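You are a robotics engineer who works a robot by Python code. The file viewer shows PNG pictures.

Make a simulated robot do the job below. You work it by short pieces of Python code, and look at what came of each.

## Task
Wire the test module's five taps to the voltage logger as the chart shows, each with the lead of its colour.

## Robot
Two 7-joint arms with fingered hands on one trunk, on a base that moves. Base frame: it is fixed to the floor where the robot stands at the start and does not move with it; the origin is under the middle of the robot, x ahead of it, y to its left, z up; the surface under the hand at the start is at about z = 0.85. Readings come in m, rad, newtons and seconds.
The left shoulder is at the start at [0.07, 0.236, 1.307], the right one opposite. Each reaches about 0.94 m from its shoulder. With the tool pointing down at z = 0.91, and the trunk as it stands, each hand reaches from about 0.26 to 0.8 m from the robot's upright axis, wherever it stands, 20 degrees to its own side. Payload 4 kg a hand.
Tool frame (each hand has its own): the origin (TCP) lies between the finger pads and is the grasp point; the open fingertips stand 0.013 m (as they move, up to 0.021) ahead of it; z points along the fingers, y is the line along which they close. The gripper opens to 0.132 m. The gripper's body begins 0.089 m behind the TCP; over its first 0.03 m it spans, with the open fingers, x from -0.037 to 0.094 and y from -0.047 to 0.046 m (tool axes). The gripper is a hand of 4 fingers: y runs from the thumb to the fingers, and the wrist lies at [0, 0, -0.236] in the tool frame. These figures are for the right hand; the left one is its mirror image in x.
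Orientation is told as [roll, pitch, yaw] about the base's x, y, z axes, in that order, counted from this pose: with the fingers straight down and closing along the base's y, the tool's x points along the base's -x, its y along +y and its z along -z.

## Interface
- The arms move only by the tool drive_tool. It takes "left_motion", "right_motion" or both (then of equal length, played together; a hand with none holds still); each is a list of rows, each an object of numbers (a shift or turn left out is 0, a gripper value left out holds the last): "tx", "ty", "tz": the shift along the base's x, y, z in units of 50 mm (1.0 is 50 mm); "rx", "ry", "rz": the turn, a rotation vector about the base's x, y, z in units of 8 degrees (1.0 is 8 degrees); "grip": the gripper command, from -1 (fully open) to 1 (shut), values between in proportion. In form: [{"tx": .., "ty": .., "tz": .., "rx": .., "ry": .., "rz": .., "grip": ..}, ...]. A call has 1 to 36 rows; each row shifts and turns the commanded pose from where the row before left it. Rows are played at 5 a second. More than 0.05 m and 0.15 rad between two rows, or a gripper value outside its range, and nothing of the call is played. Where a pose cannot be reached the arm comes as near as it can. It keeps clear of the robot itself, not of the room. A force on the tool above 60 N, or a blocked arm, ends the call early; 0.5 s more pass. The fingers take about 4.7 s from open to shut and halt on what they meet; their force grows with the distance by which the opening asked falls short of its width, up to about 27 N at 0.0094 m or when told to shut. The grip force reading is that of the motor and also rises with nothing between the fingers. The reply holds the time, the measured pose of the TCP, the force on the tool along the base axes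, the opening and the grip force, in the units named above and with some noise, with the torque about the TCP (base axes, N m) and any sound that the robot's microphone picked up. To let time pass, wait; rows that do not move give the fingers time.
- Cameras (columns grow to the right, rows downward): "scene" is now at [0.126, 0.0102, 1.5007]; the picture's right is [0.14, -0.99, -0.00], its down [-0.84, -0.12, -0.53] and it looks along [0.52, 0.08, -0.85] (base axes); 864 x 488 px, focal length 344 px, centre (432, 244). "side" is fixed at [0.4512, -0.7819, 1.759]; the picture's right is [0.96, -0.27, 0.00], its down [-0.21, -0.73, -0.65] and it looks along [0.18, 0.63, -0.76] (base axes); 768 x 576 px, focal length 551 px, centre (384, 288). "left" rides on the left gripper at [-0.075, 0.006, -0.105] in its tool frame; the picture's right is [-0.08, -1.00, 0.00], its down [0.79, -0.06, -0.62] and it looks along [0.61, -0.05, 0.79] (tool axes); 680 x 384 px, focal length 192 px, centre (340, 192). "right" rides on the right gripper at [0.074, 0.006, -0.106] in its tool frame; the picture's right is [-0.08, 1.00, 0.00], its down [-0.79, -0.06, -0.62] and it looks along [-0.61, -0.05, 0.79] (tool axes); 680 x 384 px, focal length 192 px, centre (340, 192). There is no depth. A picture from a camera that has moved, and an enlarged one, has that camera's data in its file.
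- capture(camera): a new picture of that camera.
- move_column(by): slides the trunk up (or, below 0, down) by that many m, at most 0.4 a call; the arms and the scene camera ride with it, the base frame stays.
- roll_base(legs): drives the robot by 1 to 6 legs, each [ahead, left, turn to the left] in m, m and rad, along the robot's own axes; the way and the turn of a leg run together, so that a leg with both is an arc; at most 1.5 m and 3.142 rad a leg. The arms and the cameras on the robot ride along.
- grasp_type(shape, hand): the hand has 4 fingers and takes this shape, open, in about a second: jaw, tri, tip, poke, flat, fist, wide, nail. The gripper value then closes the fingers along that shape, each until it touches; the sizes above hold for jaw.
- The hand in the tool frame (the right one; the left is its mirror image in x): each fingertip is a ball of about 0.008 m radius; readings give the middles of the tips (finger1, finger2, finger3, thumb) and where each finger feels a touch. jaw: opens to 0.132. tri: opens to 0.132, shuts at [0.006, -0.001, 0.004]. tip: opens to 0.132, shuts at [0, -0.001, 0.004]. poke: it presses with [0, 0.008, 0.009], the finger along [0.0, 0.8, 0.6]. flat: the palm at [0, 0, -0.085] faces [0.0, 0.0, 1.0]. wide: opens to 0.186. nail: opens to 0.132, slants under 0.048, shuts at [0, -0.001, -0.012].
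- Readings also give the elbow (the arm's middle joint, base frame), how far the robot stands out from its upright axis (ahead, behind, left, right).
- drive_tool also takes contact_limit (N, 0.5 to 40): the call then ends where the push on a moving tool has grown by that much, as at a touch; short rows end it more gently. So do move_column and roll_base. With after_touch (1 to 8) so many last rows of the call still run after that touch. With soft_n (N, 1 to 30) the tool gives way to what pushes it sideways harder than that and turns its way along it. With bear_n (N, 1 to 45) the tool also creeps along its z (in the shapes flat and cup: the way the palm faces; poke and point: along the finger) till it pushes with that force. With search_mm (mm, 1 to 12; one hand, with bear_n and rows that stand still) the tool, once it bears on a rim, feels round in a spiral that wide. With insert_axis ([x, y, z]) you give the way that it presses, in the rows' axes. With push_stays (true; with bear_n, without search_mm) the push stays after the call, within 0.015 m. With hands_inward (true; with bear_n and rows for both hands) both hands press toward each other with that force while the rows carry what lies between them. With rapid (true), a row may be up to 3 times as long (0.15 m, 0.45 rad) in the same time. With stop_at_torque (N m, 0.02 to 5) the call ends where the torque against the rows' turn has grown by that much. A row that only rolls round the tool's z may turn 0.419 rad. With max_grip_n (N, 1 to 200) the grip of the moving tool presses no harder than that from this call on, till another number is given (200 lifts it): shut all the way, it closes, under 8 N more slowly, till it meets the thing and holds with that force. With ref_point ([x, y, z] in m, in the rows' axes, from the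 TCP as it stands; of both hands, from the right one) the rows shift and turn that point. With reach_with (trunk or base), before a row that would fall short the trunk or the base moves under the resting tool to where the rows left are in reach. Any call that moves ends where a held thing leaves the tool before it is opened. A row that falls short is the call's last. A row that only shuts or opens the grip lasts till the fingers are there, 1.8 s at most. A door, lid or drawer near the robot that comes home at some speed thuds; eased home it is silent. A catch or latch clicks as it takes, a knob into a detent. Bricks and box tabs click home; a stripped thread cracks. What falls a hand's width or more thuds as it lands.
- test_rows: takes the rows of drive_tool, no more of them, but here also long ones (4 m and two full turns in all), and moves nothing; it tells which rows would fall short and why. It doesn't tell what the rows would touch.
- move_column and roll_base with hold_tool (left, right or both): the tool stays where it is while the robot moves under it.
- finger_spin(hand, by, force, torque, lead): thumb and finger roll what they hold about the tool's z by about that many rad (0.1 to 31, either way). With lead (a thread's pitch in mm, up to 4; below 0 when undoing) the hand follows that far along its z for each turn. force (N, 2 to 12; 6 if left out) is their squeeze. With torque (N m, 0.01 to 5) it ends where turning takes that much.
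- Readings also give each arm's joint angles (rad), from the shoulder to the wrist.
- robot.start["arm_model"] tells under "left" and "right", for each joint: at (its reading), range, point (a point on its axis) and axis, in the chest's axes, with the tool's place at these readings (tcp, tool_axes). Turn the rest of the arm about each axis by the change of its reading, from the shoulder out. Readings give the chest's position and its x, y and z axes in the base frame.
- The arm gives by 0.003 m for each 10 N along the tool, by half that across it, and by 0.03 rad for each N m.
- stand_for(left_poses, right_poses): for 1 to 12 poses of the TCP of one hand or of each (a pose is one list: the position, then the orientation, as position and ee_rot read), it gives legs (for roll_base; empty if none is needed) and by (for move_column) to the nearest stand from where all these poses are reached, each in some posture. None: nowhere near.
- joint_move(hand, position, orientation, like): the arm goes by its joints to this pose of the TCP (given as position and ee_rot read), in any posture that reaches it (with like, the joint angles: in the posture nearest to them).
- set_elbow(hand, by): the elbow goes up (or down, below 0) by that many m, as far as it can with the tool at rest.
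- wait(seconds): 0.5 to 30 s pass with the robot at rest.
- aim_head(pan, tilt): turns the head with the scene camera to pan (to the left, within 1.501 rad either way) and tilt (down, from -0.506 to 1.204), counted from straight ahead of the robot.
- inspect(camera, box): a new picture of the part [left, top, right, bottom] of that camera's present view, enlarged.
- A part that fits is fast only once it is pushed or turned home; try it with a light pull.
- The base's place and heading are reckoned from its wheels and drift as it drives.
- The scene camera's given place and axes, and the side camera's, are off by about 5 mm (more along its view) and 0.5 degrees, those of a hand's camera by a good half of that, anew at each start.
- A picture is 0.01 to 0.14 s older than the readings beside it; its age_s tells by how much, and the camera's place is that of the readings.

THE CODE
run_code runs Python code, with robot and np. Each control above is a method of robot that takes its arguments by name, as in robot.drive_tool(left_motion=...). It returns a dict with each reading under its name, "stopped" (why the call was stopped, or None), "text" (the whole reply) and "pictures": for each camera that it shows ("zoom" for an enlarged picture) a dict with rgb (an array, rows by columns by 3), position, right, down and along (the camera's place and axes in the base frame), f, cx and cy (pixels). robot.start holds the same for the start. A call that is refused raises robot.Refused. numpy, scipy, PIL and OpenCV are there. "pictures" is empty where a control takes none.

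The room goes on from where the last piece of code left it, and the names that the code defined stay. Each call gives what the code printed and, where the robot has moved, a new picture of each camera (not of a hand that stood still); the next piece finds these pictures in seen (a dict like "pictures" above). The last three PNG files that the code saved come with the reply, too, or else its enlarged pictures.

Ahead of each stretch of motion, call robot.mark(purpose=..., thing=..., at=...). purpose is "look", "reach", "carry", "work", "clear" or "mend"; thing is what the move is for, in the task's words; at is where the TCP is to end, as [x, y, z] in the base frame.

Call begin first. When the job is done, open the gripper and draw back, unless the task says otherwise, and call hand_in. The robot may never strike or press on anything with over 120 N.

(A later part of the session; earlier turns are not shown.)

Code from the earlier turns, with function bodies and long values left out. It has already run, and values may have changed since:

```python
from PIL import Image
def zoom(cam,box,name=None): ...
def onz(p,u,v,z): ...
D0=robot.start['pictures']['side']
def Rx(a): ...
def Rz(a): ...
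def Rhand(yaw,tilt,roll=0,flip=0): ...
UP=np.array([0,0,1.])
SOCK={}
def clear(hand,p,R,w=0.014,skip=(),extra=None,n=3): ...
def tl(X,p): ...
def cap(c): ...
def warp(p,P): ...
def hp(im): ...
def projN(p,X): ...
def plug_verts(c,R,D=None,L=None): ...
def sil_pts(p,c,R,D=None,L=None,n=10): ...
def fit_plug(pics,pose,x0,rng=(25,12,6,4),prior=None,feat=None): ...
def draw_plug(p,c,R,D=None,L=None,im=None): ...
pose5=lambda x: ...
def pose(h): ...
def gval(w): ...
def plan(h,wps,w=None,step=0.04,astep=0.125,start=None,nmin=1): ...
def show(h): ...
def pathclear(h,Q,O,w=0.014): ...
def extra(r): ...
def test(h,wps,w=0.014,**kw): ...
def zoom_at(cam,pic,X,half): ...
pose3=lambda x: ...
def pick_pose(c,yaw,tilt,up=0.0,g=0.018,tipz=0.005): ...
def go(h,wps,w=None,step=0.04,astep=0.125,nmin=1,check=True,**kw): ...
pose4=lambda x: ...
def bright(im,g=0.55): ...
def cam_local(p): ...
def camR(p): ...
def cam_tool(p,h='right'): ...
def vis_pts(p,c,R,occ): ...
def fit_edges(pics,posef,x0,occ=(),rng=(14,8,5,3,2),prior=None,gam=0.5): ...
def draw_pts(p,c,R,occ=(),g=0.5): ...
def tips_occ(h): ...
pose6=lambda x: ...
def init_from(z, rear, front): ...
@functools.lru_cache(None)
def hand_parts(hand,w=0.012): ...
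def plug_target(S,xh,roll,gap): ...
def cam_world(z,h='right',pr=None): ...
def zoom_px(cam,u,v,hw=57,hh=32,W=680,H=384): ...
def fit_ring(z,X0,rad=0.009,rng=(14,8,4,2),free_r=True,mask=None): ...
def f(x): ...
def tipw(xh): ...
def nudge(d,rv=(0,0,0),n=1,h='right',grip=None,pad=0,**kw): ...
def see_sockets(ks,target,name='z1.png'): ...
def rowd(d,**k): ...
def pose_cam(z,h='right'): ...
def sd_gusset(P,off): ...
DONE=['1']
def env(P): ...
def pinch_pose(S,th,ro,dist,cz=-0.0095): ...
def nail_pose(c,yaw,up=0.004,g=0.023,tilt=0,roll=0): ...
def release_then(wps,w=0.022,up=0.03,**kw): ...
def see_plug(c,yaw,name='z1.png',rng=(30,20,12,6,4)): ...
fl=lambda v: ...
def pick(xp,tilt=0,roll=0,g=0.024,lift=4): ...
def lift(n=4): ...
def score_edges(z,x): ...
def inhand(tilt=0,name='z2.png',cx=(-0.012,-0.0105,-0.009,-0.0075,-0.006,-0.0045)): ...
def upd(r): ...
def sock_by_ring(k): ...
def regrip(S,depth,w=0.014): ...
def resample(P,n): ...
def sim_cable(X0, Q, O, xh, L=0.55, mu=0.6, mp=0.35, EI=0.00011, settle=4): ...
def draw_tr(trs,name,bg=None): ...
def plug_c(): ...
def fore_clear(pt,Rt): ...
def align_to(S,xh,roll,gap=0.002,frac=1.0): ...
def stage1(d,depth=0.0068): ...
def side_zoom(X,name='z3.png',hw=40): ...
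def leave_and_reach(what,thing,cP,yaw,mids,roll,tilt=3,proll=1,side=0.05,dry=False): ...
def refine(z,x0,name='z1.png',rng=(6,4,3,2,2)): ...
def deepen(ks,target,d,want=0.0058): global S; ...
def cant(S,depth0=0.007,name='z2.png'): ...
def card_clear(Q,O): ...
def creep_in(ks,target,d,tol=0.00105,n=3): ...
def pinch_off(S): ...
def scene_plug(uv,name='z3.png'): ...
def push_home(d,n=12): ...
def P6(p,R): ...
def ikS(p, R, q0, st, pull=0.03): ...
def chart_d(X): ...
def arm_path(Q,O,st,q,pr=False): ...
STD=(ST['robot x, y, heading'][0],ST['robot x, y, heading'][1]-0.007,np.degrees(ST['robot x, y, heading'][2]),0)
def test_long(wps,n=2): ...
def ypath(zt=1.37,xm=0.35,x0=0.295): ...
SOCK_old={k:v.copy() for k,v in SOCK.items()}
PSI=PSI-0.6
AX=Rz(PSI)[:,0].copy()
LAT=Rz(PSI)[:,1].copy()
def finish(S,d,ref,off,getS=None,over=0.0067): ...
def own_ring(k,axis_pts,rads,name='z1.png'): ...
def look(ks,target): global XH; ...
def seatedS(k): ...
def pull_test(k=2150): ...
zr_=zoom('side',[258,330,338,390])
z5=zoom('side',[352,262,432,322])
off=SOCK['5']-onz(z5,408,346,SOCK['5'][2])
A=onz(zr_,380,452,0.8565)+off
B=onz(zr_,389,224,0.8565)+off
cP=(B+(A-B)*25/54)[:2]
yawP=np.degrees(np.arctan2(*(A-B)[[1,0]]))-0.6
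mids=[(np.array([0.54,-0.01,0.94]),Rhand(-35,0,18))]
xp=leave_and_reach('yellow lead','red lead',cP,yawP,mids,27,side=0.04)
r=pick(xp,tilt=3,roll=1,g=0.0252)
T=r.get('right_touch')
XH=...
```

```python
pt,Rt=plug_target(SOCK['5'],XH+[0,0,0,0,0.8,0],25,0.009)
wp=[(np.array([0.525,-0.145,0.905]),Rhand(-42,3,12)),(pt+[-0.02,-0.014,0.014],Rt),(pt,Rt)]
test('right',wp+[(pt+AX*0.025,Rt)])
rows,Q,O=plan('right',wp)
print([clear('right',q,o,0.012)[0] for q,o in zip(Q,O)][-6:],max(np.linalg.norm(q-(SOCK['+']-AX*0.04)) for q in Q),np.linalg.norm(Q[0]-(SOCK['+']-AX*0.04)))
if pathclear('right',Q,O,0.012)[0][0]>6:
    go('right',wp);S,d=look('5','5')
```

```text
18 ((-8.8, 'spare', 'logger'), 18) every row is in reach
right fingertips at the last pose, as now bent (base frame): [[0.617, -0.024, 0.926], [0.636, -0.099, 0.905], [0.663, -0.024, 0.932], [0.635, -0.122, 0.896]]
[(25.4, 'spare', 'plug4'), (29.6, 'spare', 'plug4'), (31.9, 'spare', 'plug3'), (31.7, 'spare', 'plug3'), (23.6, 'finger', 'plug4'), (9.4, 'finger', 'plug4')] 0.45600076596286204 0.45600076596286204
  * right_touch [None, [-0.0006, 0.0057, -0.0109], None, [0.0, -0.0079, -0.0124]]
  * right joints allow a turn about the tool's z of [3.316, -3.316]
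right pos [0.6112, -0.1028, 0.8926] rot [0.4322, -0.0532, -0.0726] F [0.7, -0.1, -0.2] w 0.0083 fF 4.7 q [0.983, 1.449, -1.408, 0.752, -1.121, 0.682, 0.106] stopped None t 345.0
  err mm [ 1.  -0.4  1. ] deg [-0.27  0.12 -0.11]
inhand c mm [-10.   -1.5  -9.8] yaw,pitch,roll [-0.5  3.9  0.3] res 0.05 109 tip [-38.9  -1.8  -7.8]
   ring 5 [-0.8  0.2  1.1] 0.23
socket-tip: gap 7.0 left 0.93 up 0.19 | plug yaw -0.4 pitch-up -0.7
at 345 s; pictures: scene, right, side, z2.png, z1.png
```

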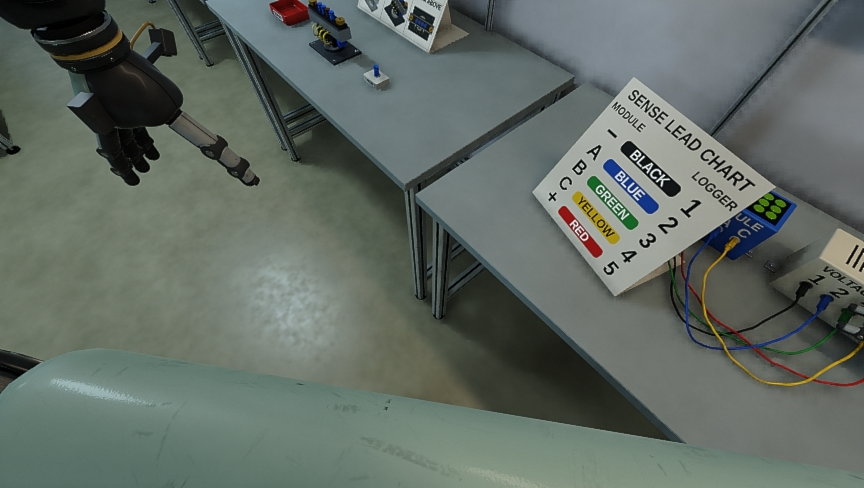

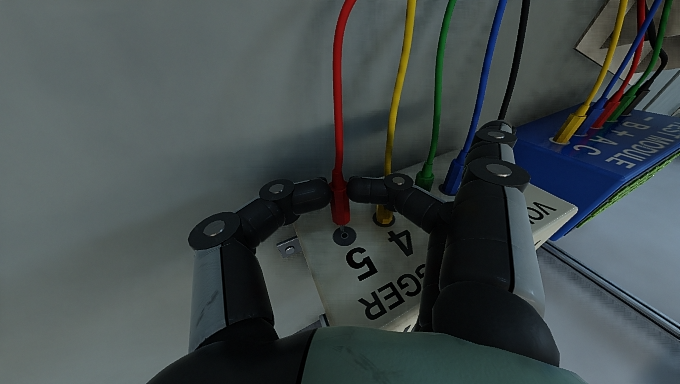

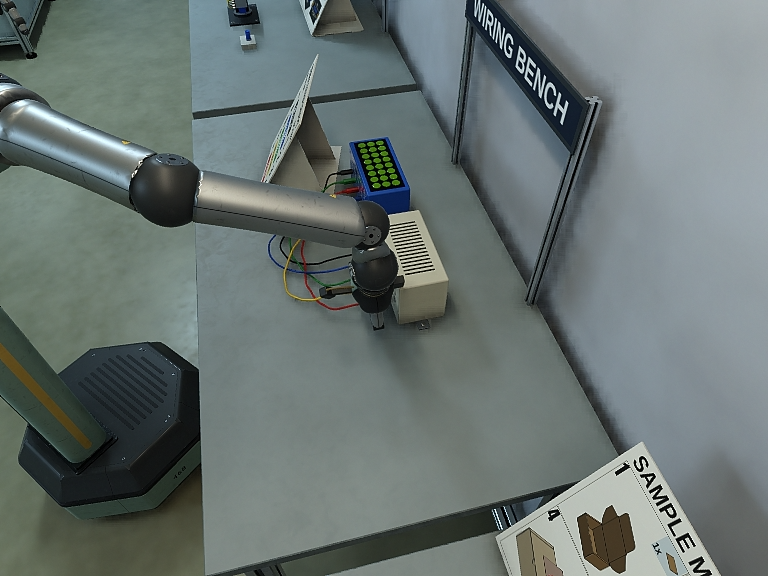

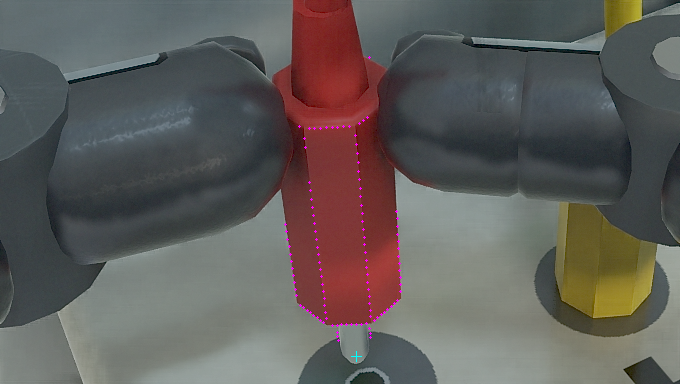

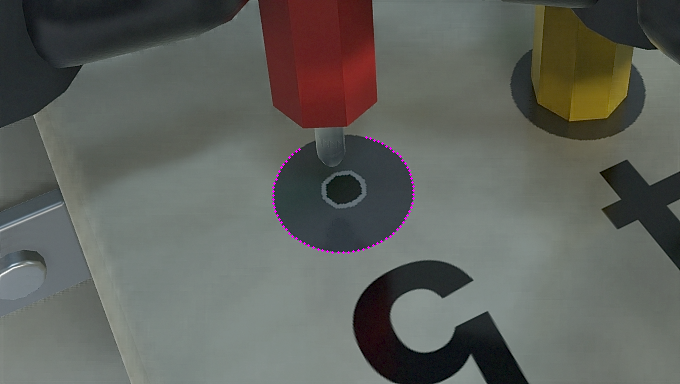

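```python
robot.mark(purpose='work',thing='red lead into logger 5',at=fl(plug_target(SOCK['5'],XH,25,-0.014)[0]))
ok,d=creep_in('5','5',d);print(ok)
if ok:
    stage1(d,depth=0.006);S,d=look('5','5');d=deepen('5','5',d)
```

```text
inhand c mm [-10.1  -1.5  -9.6] yaw,pitch,roll [-0.6  3.8  0.4] res 0.24 115 tip [-39.1  -1.8  -7.7]
   ring 5 [-0.1  2.  -0.5] 0.24
socket-tip: gap 0.2 left -1.04 up 1.10 | plug yaw -0.4 pitch-up -0.6
inhand c mm [-10.1  -1.5  -9.6] yaw,pitch,roll [-0.5  3.8  0.3] res 0.22 115 tip [-39.1  -1.8  -7.7]
   ring 5 [-1.8 -0.2  1.1] 0.24
socket-tip: gap 1.1 left -0.95 up 0.47 | plug yaw -0.4 pitch-up -0.7
inhand c mm [-10.1  -1.5  -9.6] yaw,pitch,roll [-0.5  3.8  0.3] res 0.24 114 tip [-39.1  -1.8  -7.7]
   ring 5 [-1.1 -0.3  0. ] 0.01
socket-tip: gap 2.2 left -0.02 up -0.34 | plug yaw -0.5 pitch-up -0.6
True
right pos [0.6262, -0.1046, 0.8922] rot [0.4318, -0.0548, -0.0742] F [-2.0, -0.2, 0.9] w 0.007 fF 7.9 q [1.136, 1.321, -1.581, 0.508, -1.206, 0.754, -0.019] stopped None t 350.2
  * left_mean force [0.02, -0.32, -0.18]
  * right_mean force [-2.95, 0.42, 0.24]
  * right_touch [None, [-0.0003, 0.0054, -0.0106], None, [0.0003, -0.007, -0.0116]]
  * right joints allow a turn about the tool's z of [3.142, -3.316]
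[0.0, -0.06, -0.03]
inhand c mm [-9.9 -0.9 -9.1] yaw,pitch,roll [ 0.7  4.7 -1.8] res 0.24 94 tip [-38.8  -0.6  -6.7]
   ring 5 [ 0.3 -0.6  0.3] 0.21
socket-tip: gap -7.0 left -0.19 up 0.18 | plug yaw 0.9 pitch-up -0.8
at 350 s; pictures: scene, right, side, z2.png, z1.png
```

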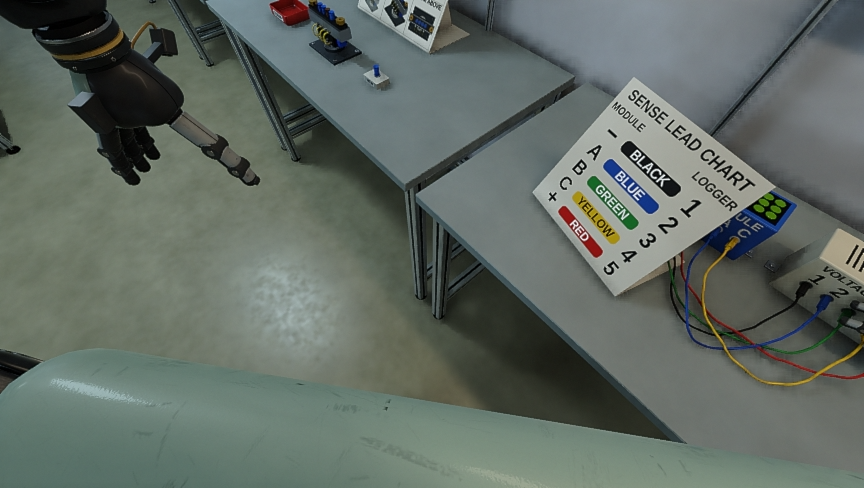

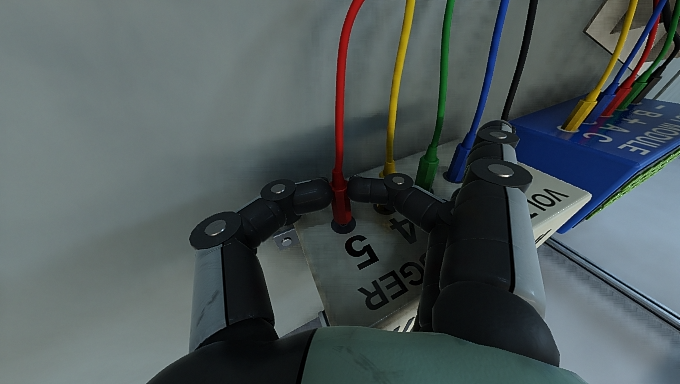

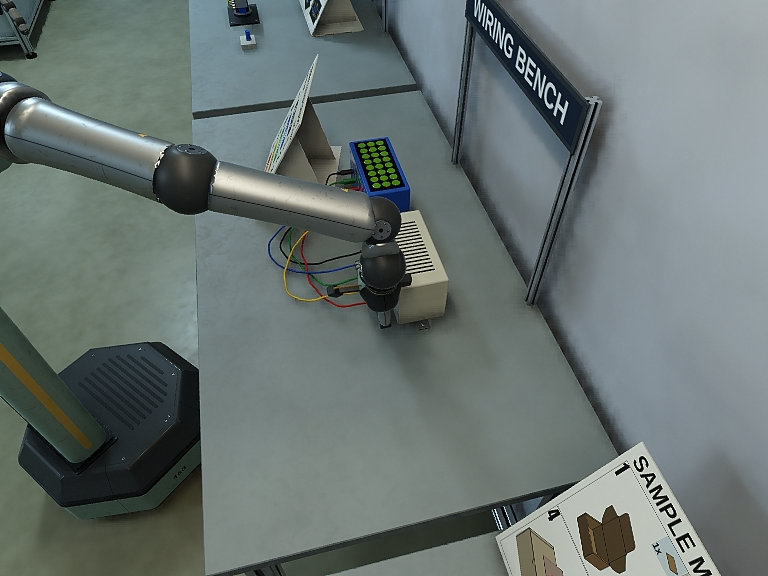

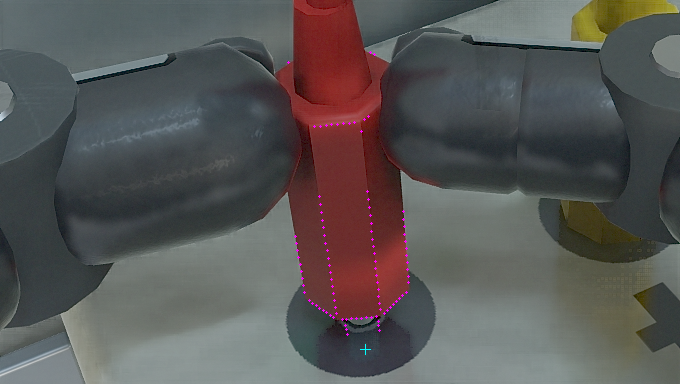

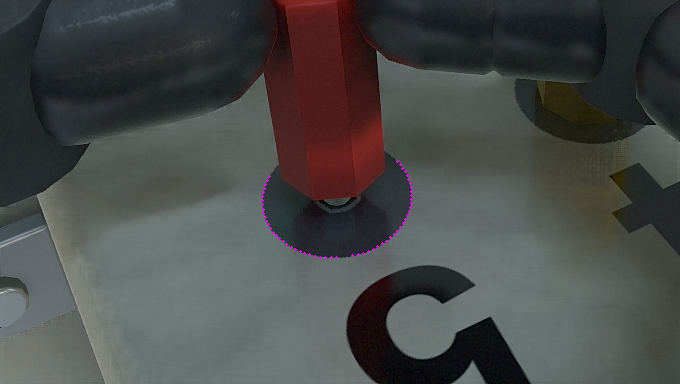

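```python
t=robot.test_rows(right_motion=[rowd(AX*0.002-LAT*0.0004)]*4)['text'];print(t)
pull_test.__defaults__=(1850,)
if 'every row is in reach' in t:
    ok=finish(S,d,None,0,getS=lambda:seatedS('5'),over=0.0056);print(ok)
```

```text
every row is in reach
right fingertips at the last pose, as now bent (base frame): [[0.614, -0.026, 0.927], [0.633, -0.101, 0.906], [0.66, -0.03, 0.928], [0.632, -0.124, 0.898]]
regrip move [-11.1   2.   -1.5]
right pos [0.6131, -0.0999, 0.8905] rot [0.4305, -0.0536, -0.0731] F [-1.1, -0.3, 0.6] w 0.0016 fF 8.1 q [0.96, 1.435, -1.37, 0.737, -1.134, 0.668, 0.096] stopped None t 353.9
  * left_mean force [0.43, -0.1, -0.09]
  * right_mean force [-0.52, -0.15, 0.29]
  * right_touch [None, [-0.0005, 0.0024, -0.0097], None, [-0.0015, -0.0045, -0.0113]]
  * right joints allow a turn about the tool's z of [3.316, -3.316]
[[0.0228, 0.0852, 0.0006], [0.0, 0.0068, -0.0115], [-0.0232, 0.0855, 0.0005], [0.0003, -0.0106, -0.0137]]
   ring 5 [-0.9 -0.4  0.7] 0.22
socket-pinch: dist 44.1 left -2.95 up 1.64
    1.144 [ 6.3 -3.9  2.8 22.1  0.1  0.6]
    0.597 [ 7.3  5.8  3.4 20.8  1.9  0.1]
    1.119 [ 6.7 -3.1  1.  66.9  0.3  0. ]
rear in tool [ -0.6  -1.4 -10.2]
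corr [-0.0001 -0.003   0.0022] [-0.0001 -0.003   0.0019]
right pos [0.6225, -0.105, 0.893] rot [0.4322, -0.0511, -0.0729] F [-22.0, 2.2, -1.3] w 0.0016 fF 8.8 q [1.164, 1.288, -1.658, 0.449, -1.21, 0.808, -0.037] stopped None t 357.1
  * left_mean force [-0.11, -0.24, 0.12]
  * right_mean force [-20.78, 2.31, -0.97]
  * right_touch [None, [-0.0018, 0.0029, -0.0099], None, [-0.0039, -0.0053, -0.0067]]
  * right joints allow a turn about the tool's z of [3.142, -3.491]
  * heard snap
[-0.02, -0.07, -0.13]
right pos [0.6168, -0.1031, 0.8927] rot [0.4372, -0.0586, -0.0665] F [6.0, 0.0, 2.1] w 0.0008 fF 5.0 q [1.072, 1.417, -1.515, 0.689, -1.129, 0.717, 0.077] stopped None t 358.8
  * left_mean force [-0.27, 0.06, -0.04]
  * right_mean force [5.64, -0.71, 0.81]
  * right_touch [None, [-0.0014, 0.0006, -0.0079], None, [-0.001, -0.0039, -0.0088]]
  * right joints allow a turn about the tool's z of [3.316, -3.316]
   ring 5 [-1.7  0.4  0.4] 0.21
    0.968 [13.3 -1.1  2.6 17.3 -0.   0.3]
    0.968 [13.3 -1.1  2.6 17.3 -0.   0.3]
    0.968 [13.3 -1.1  2.6 17.3 -0.   0.3]
rear in tool [-2.6 -1.1 -7.4]
True
at 359 s; pictures: scene, right, side, z1.png, z3.png, z2.png
```

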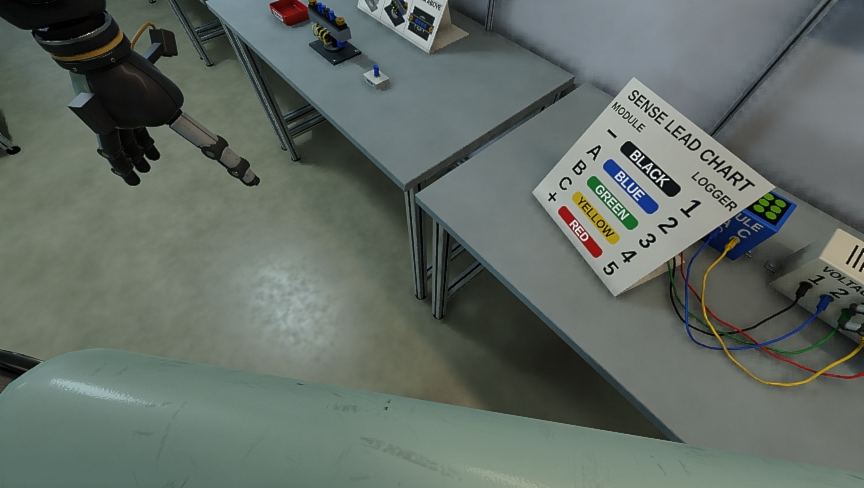

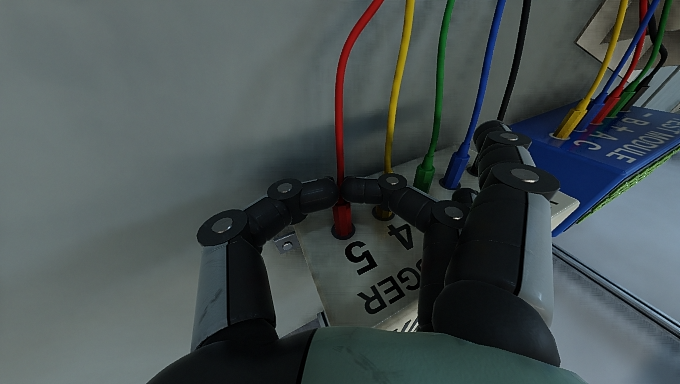

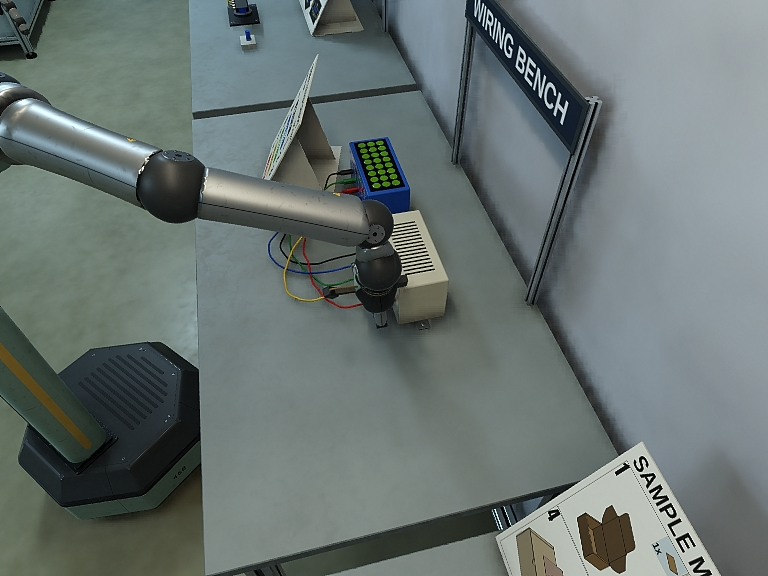

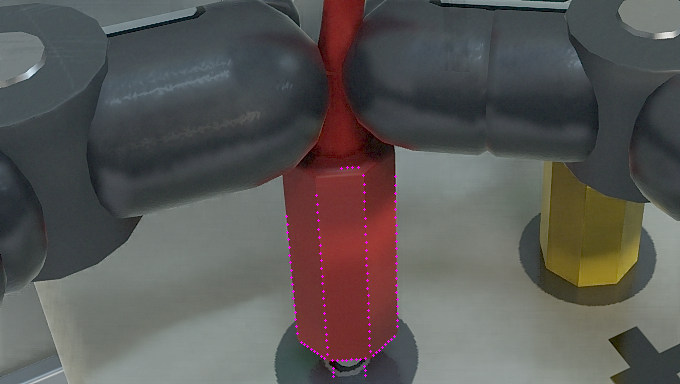

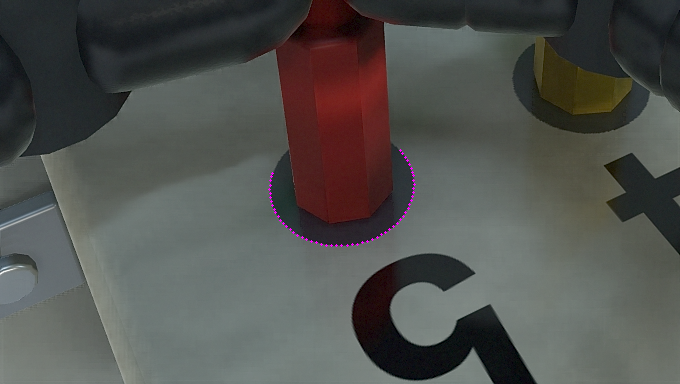

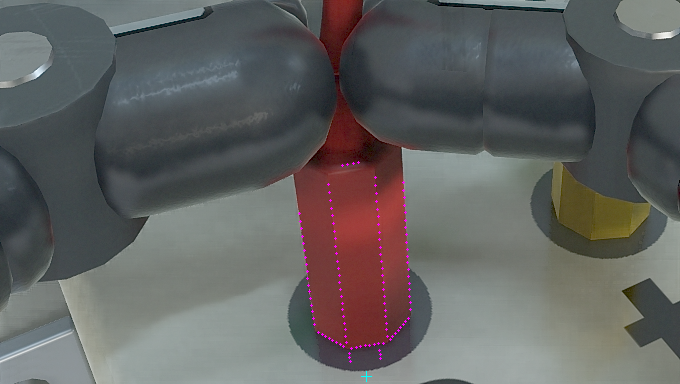

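```python
DONE.append('5')
p,R=pose('right');zr=Rz(PSI)@Rx(25)@UP
wpo=[(p+zr*0.02-AX*0.005,R),(p+zr*0.045-AX*0.035+UP*0.012,R),(np.array([0.40,-0.20,1.02]),R)]
rows,Q,O=plan('right',wpo);print([clear('right',q,o,0.02)[0] for q,o in zip(Q,O)][:5])
for x in rows[3:]: x['grip']=-1.0
rows+=[{'grip':-1.0}]
t=robot.test_rows(right_motion=rows)['text'];print(t)
if 'every row is in reach' in t:
    robot.mark(purpose='clear',thing='red lead',at=fl(wpo[-1][0]))
    upd(robot.drive_tool(right_motion=[{'grip':gval(0.021)}]))
    r=upd(robot.drive_tool(right_motion=rows));show('right');extra(r)
    side_zoom(SOCK_old['3'],'z1.png',48);side_zoom(SOCK_old['+'],'z2.png')
    z=zoom('scene',[520,70,864,400]);Image.fromarray(z['rgb']).save('z3.png')
```

```text
[(3.0, 'thumb', 'plug5'), (11.6, 'thumb', 'plug5'), (31.0, 'spare', 'logger'), (65.3, 'spare', 'logger'), (99.8, 'spare', 'logger')]
every row is in reach
right fingertips at the last pose, as now bent (base frame): [[0.379, -0.122, 1.054], [0.398, -0.199, 1.032], [0.425, -0.125, 1.057], [0.397, -0.216, 1.026]]
right pos [0.3979, -0.2001, 1.0221] rot [0.4369, -0.0519, -0.0708] F [0.2, 0.5, -0.1] w 0.132 fF 0.0 q [1.185, 2.236, -1.538, 1.552, -1.197, 0.67, 0.113] stopped None t 363.9
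  * right joints allow a turn about the tool's z of [2.967, -4.363]
at 364 s; pictures: scene, right, side, z1.png, z2.png, z3.png
```

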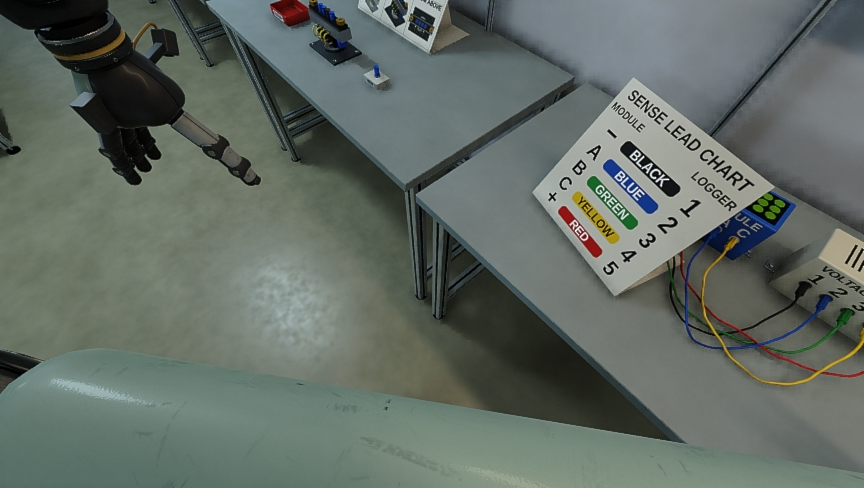

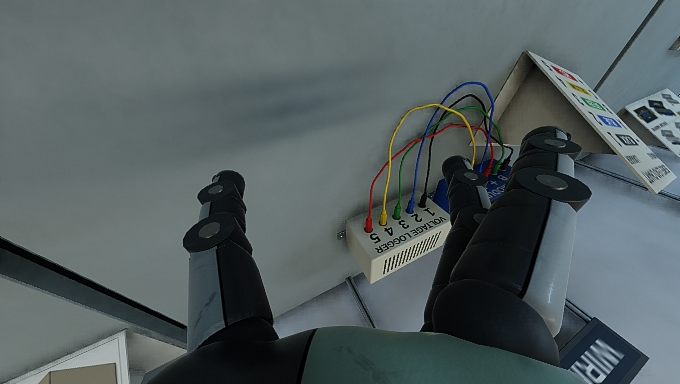

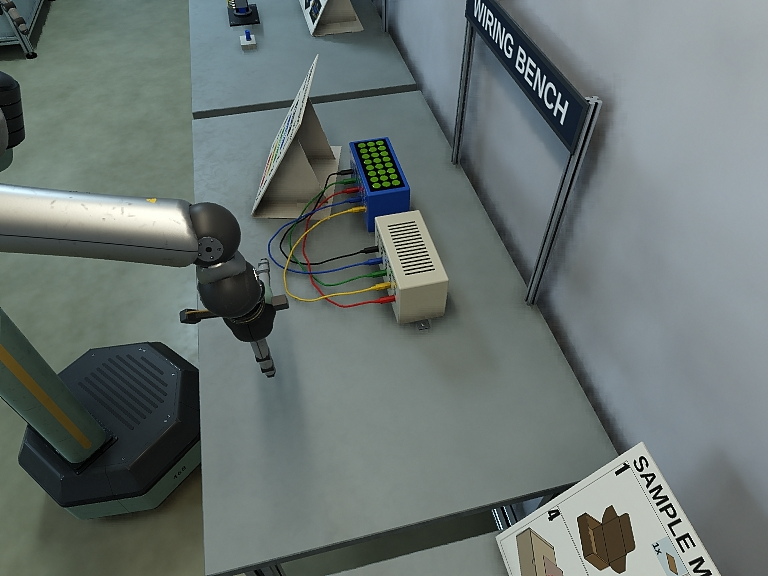

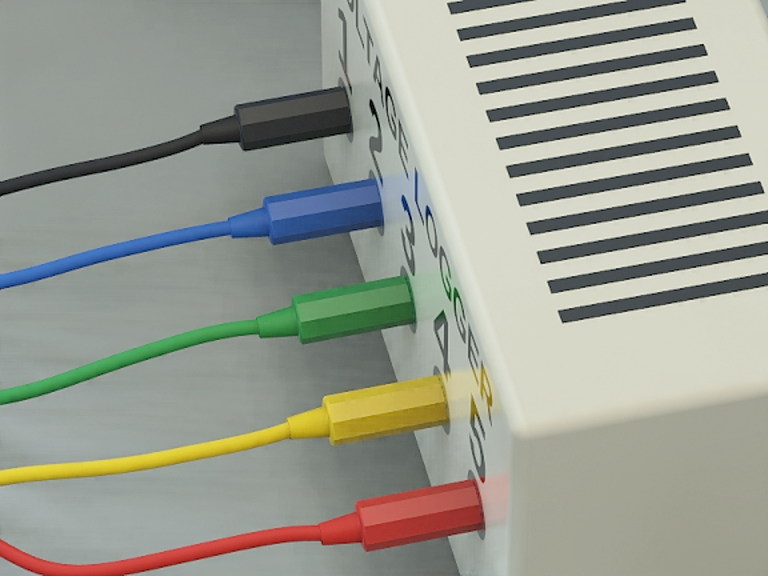

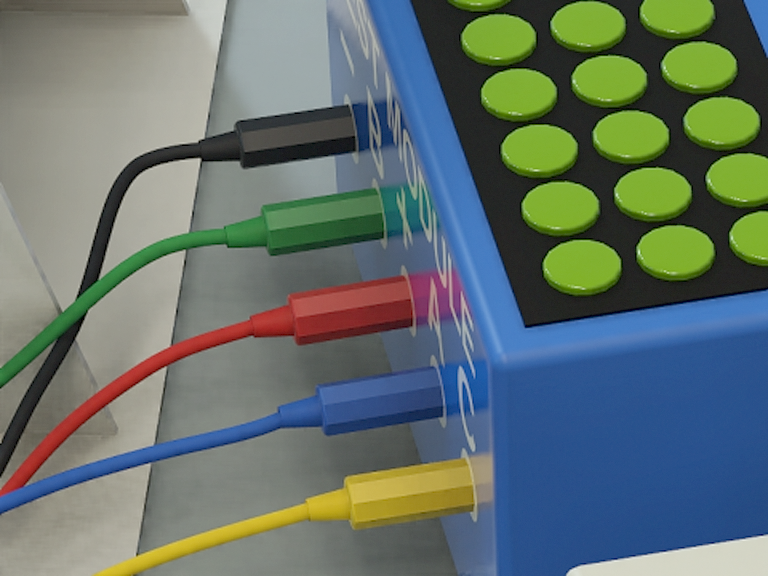

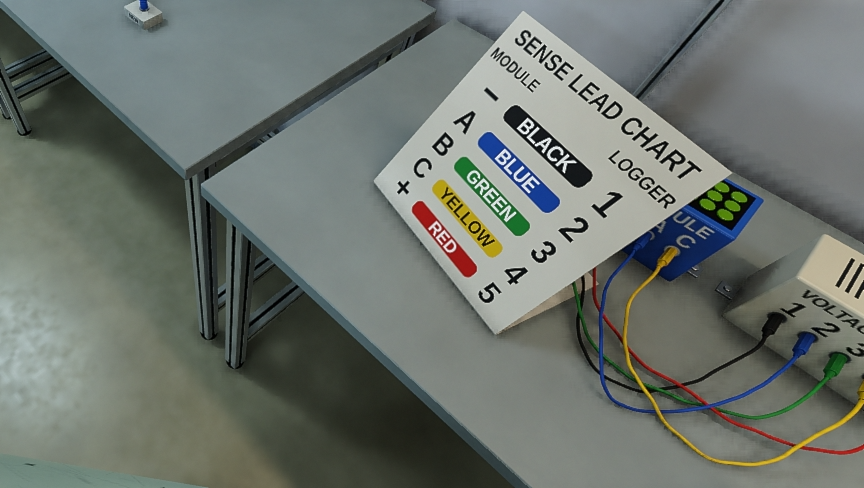

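```python
a=cap('side')['rgb'];Image.fromarray(np.hstack([D0['rgb'],(0.5*D0['rgb']+0.5*a).astype(np.uint8)])).save('z1.png')
```

```text
at 364 s; pictures: z1.png
```

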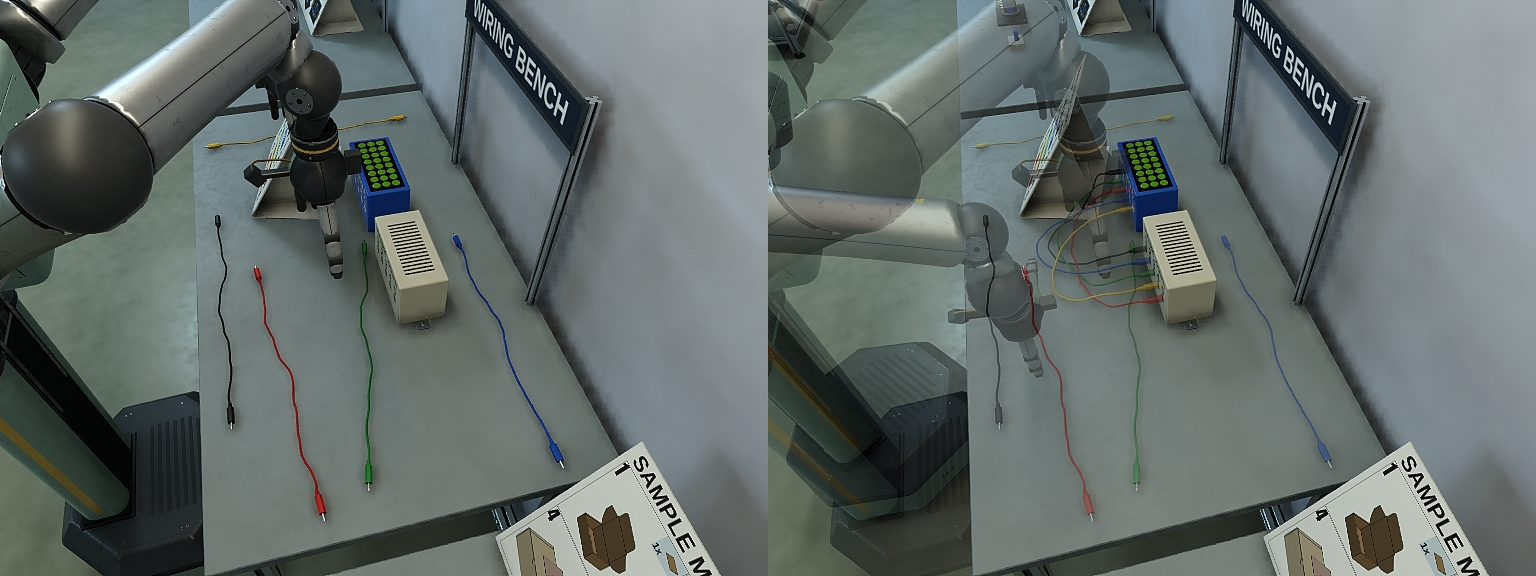

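Request:
hand_in()

```text
Handed in.
```

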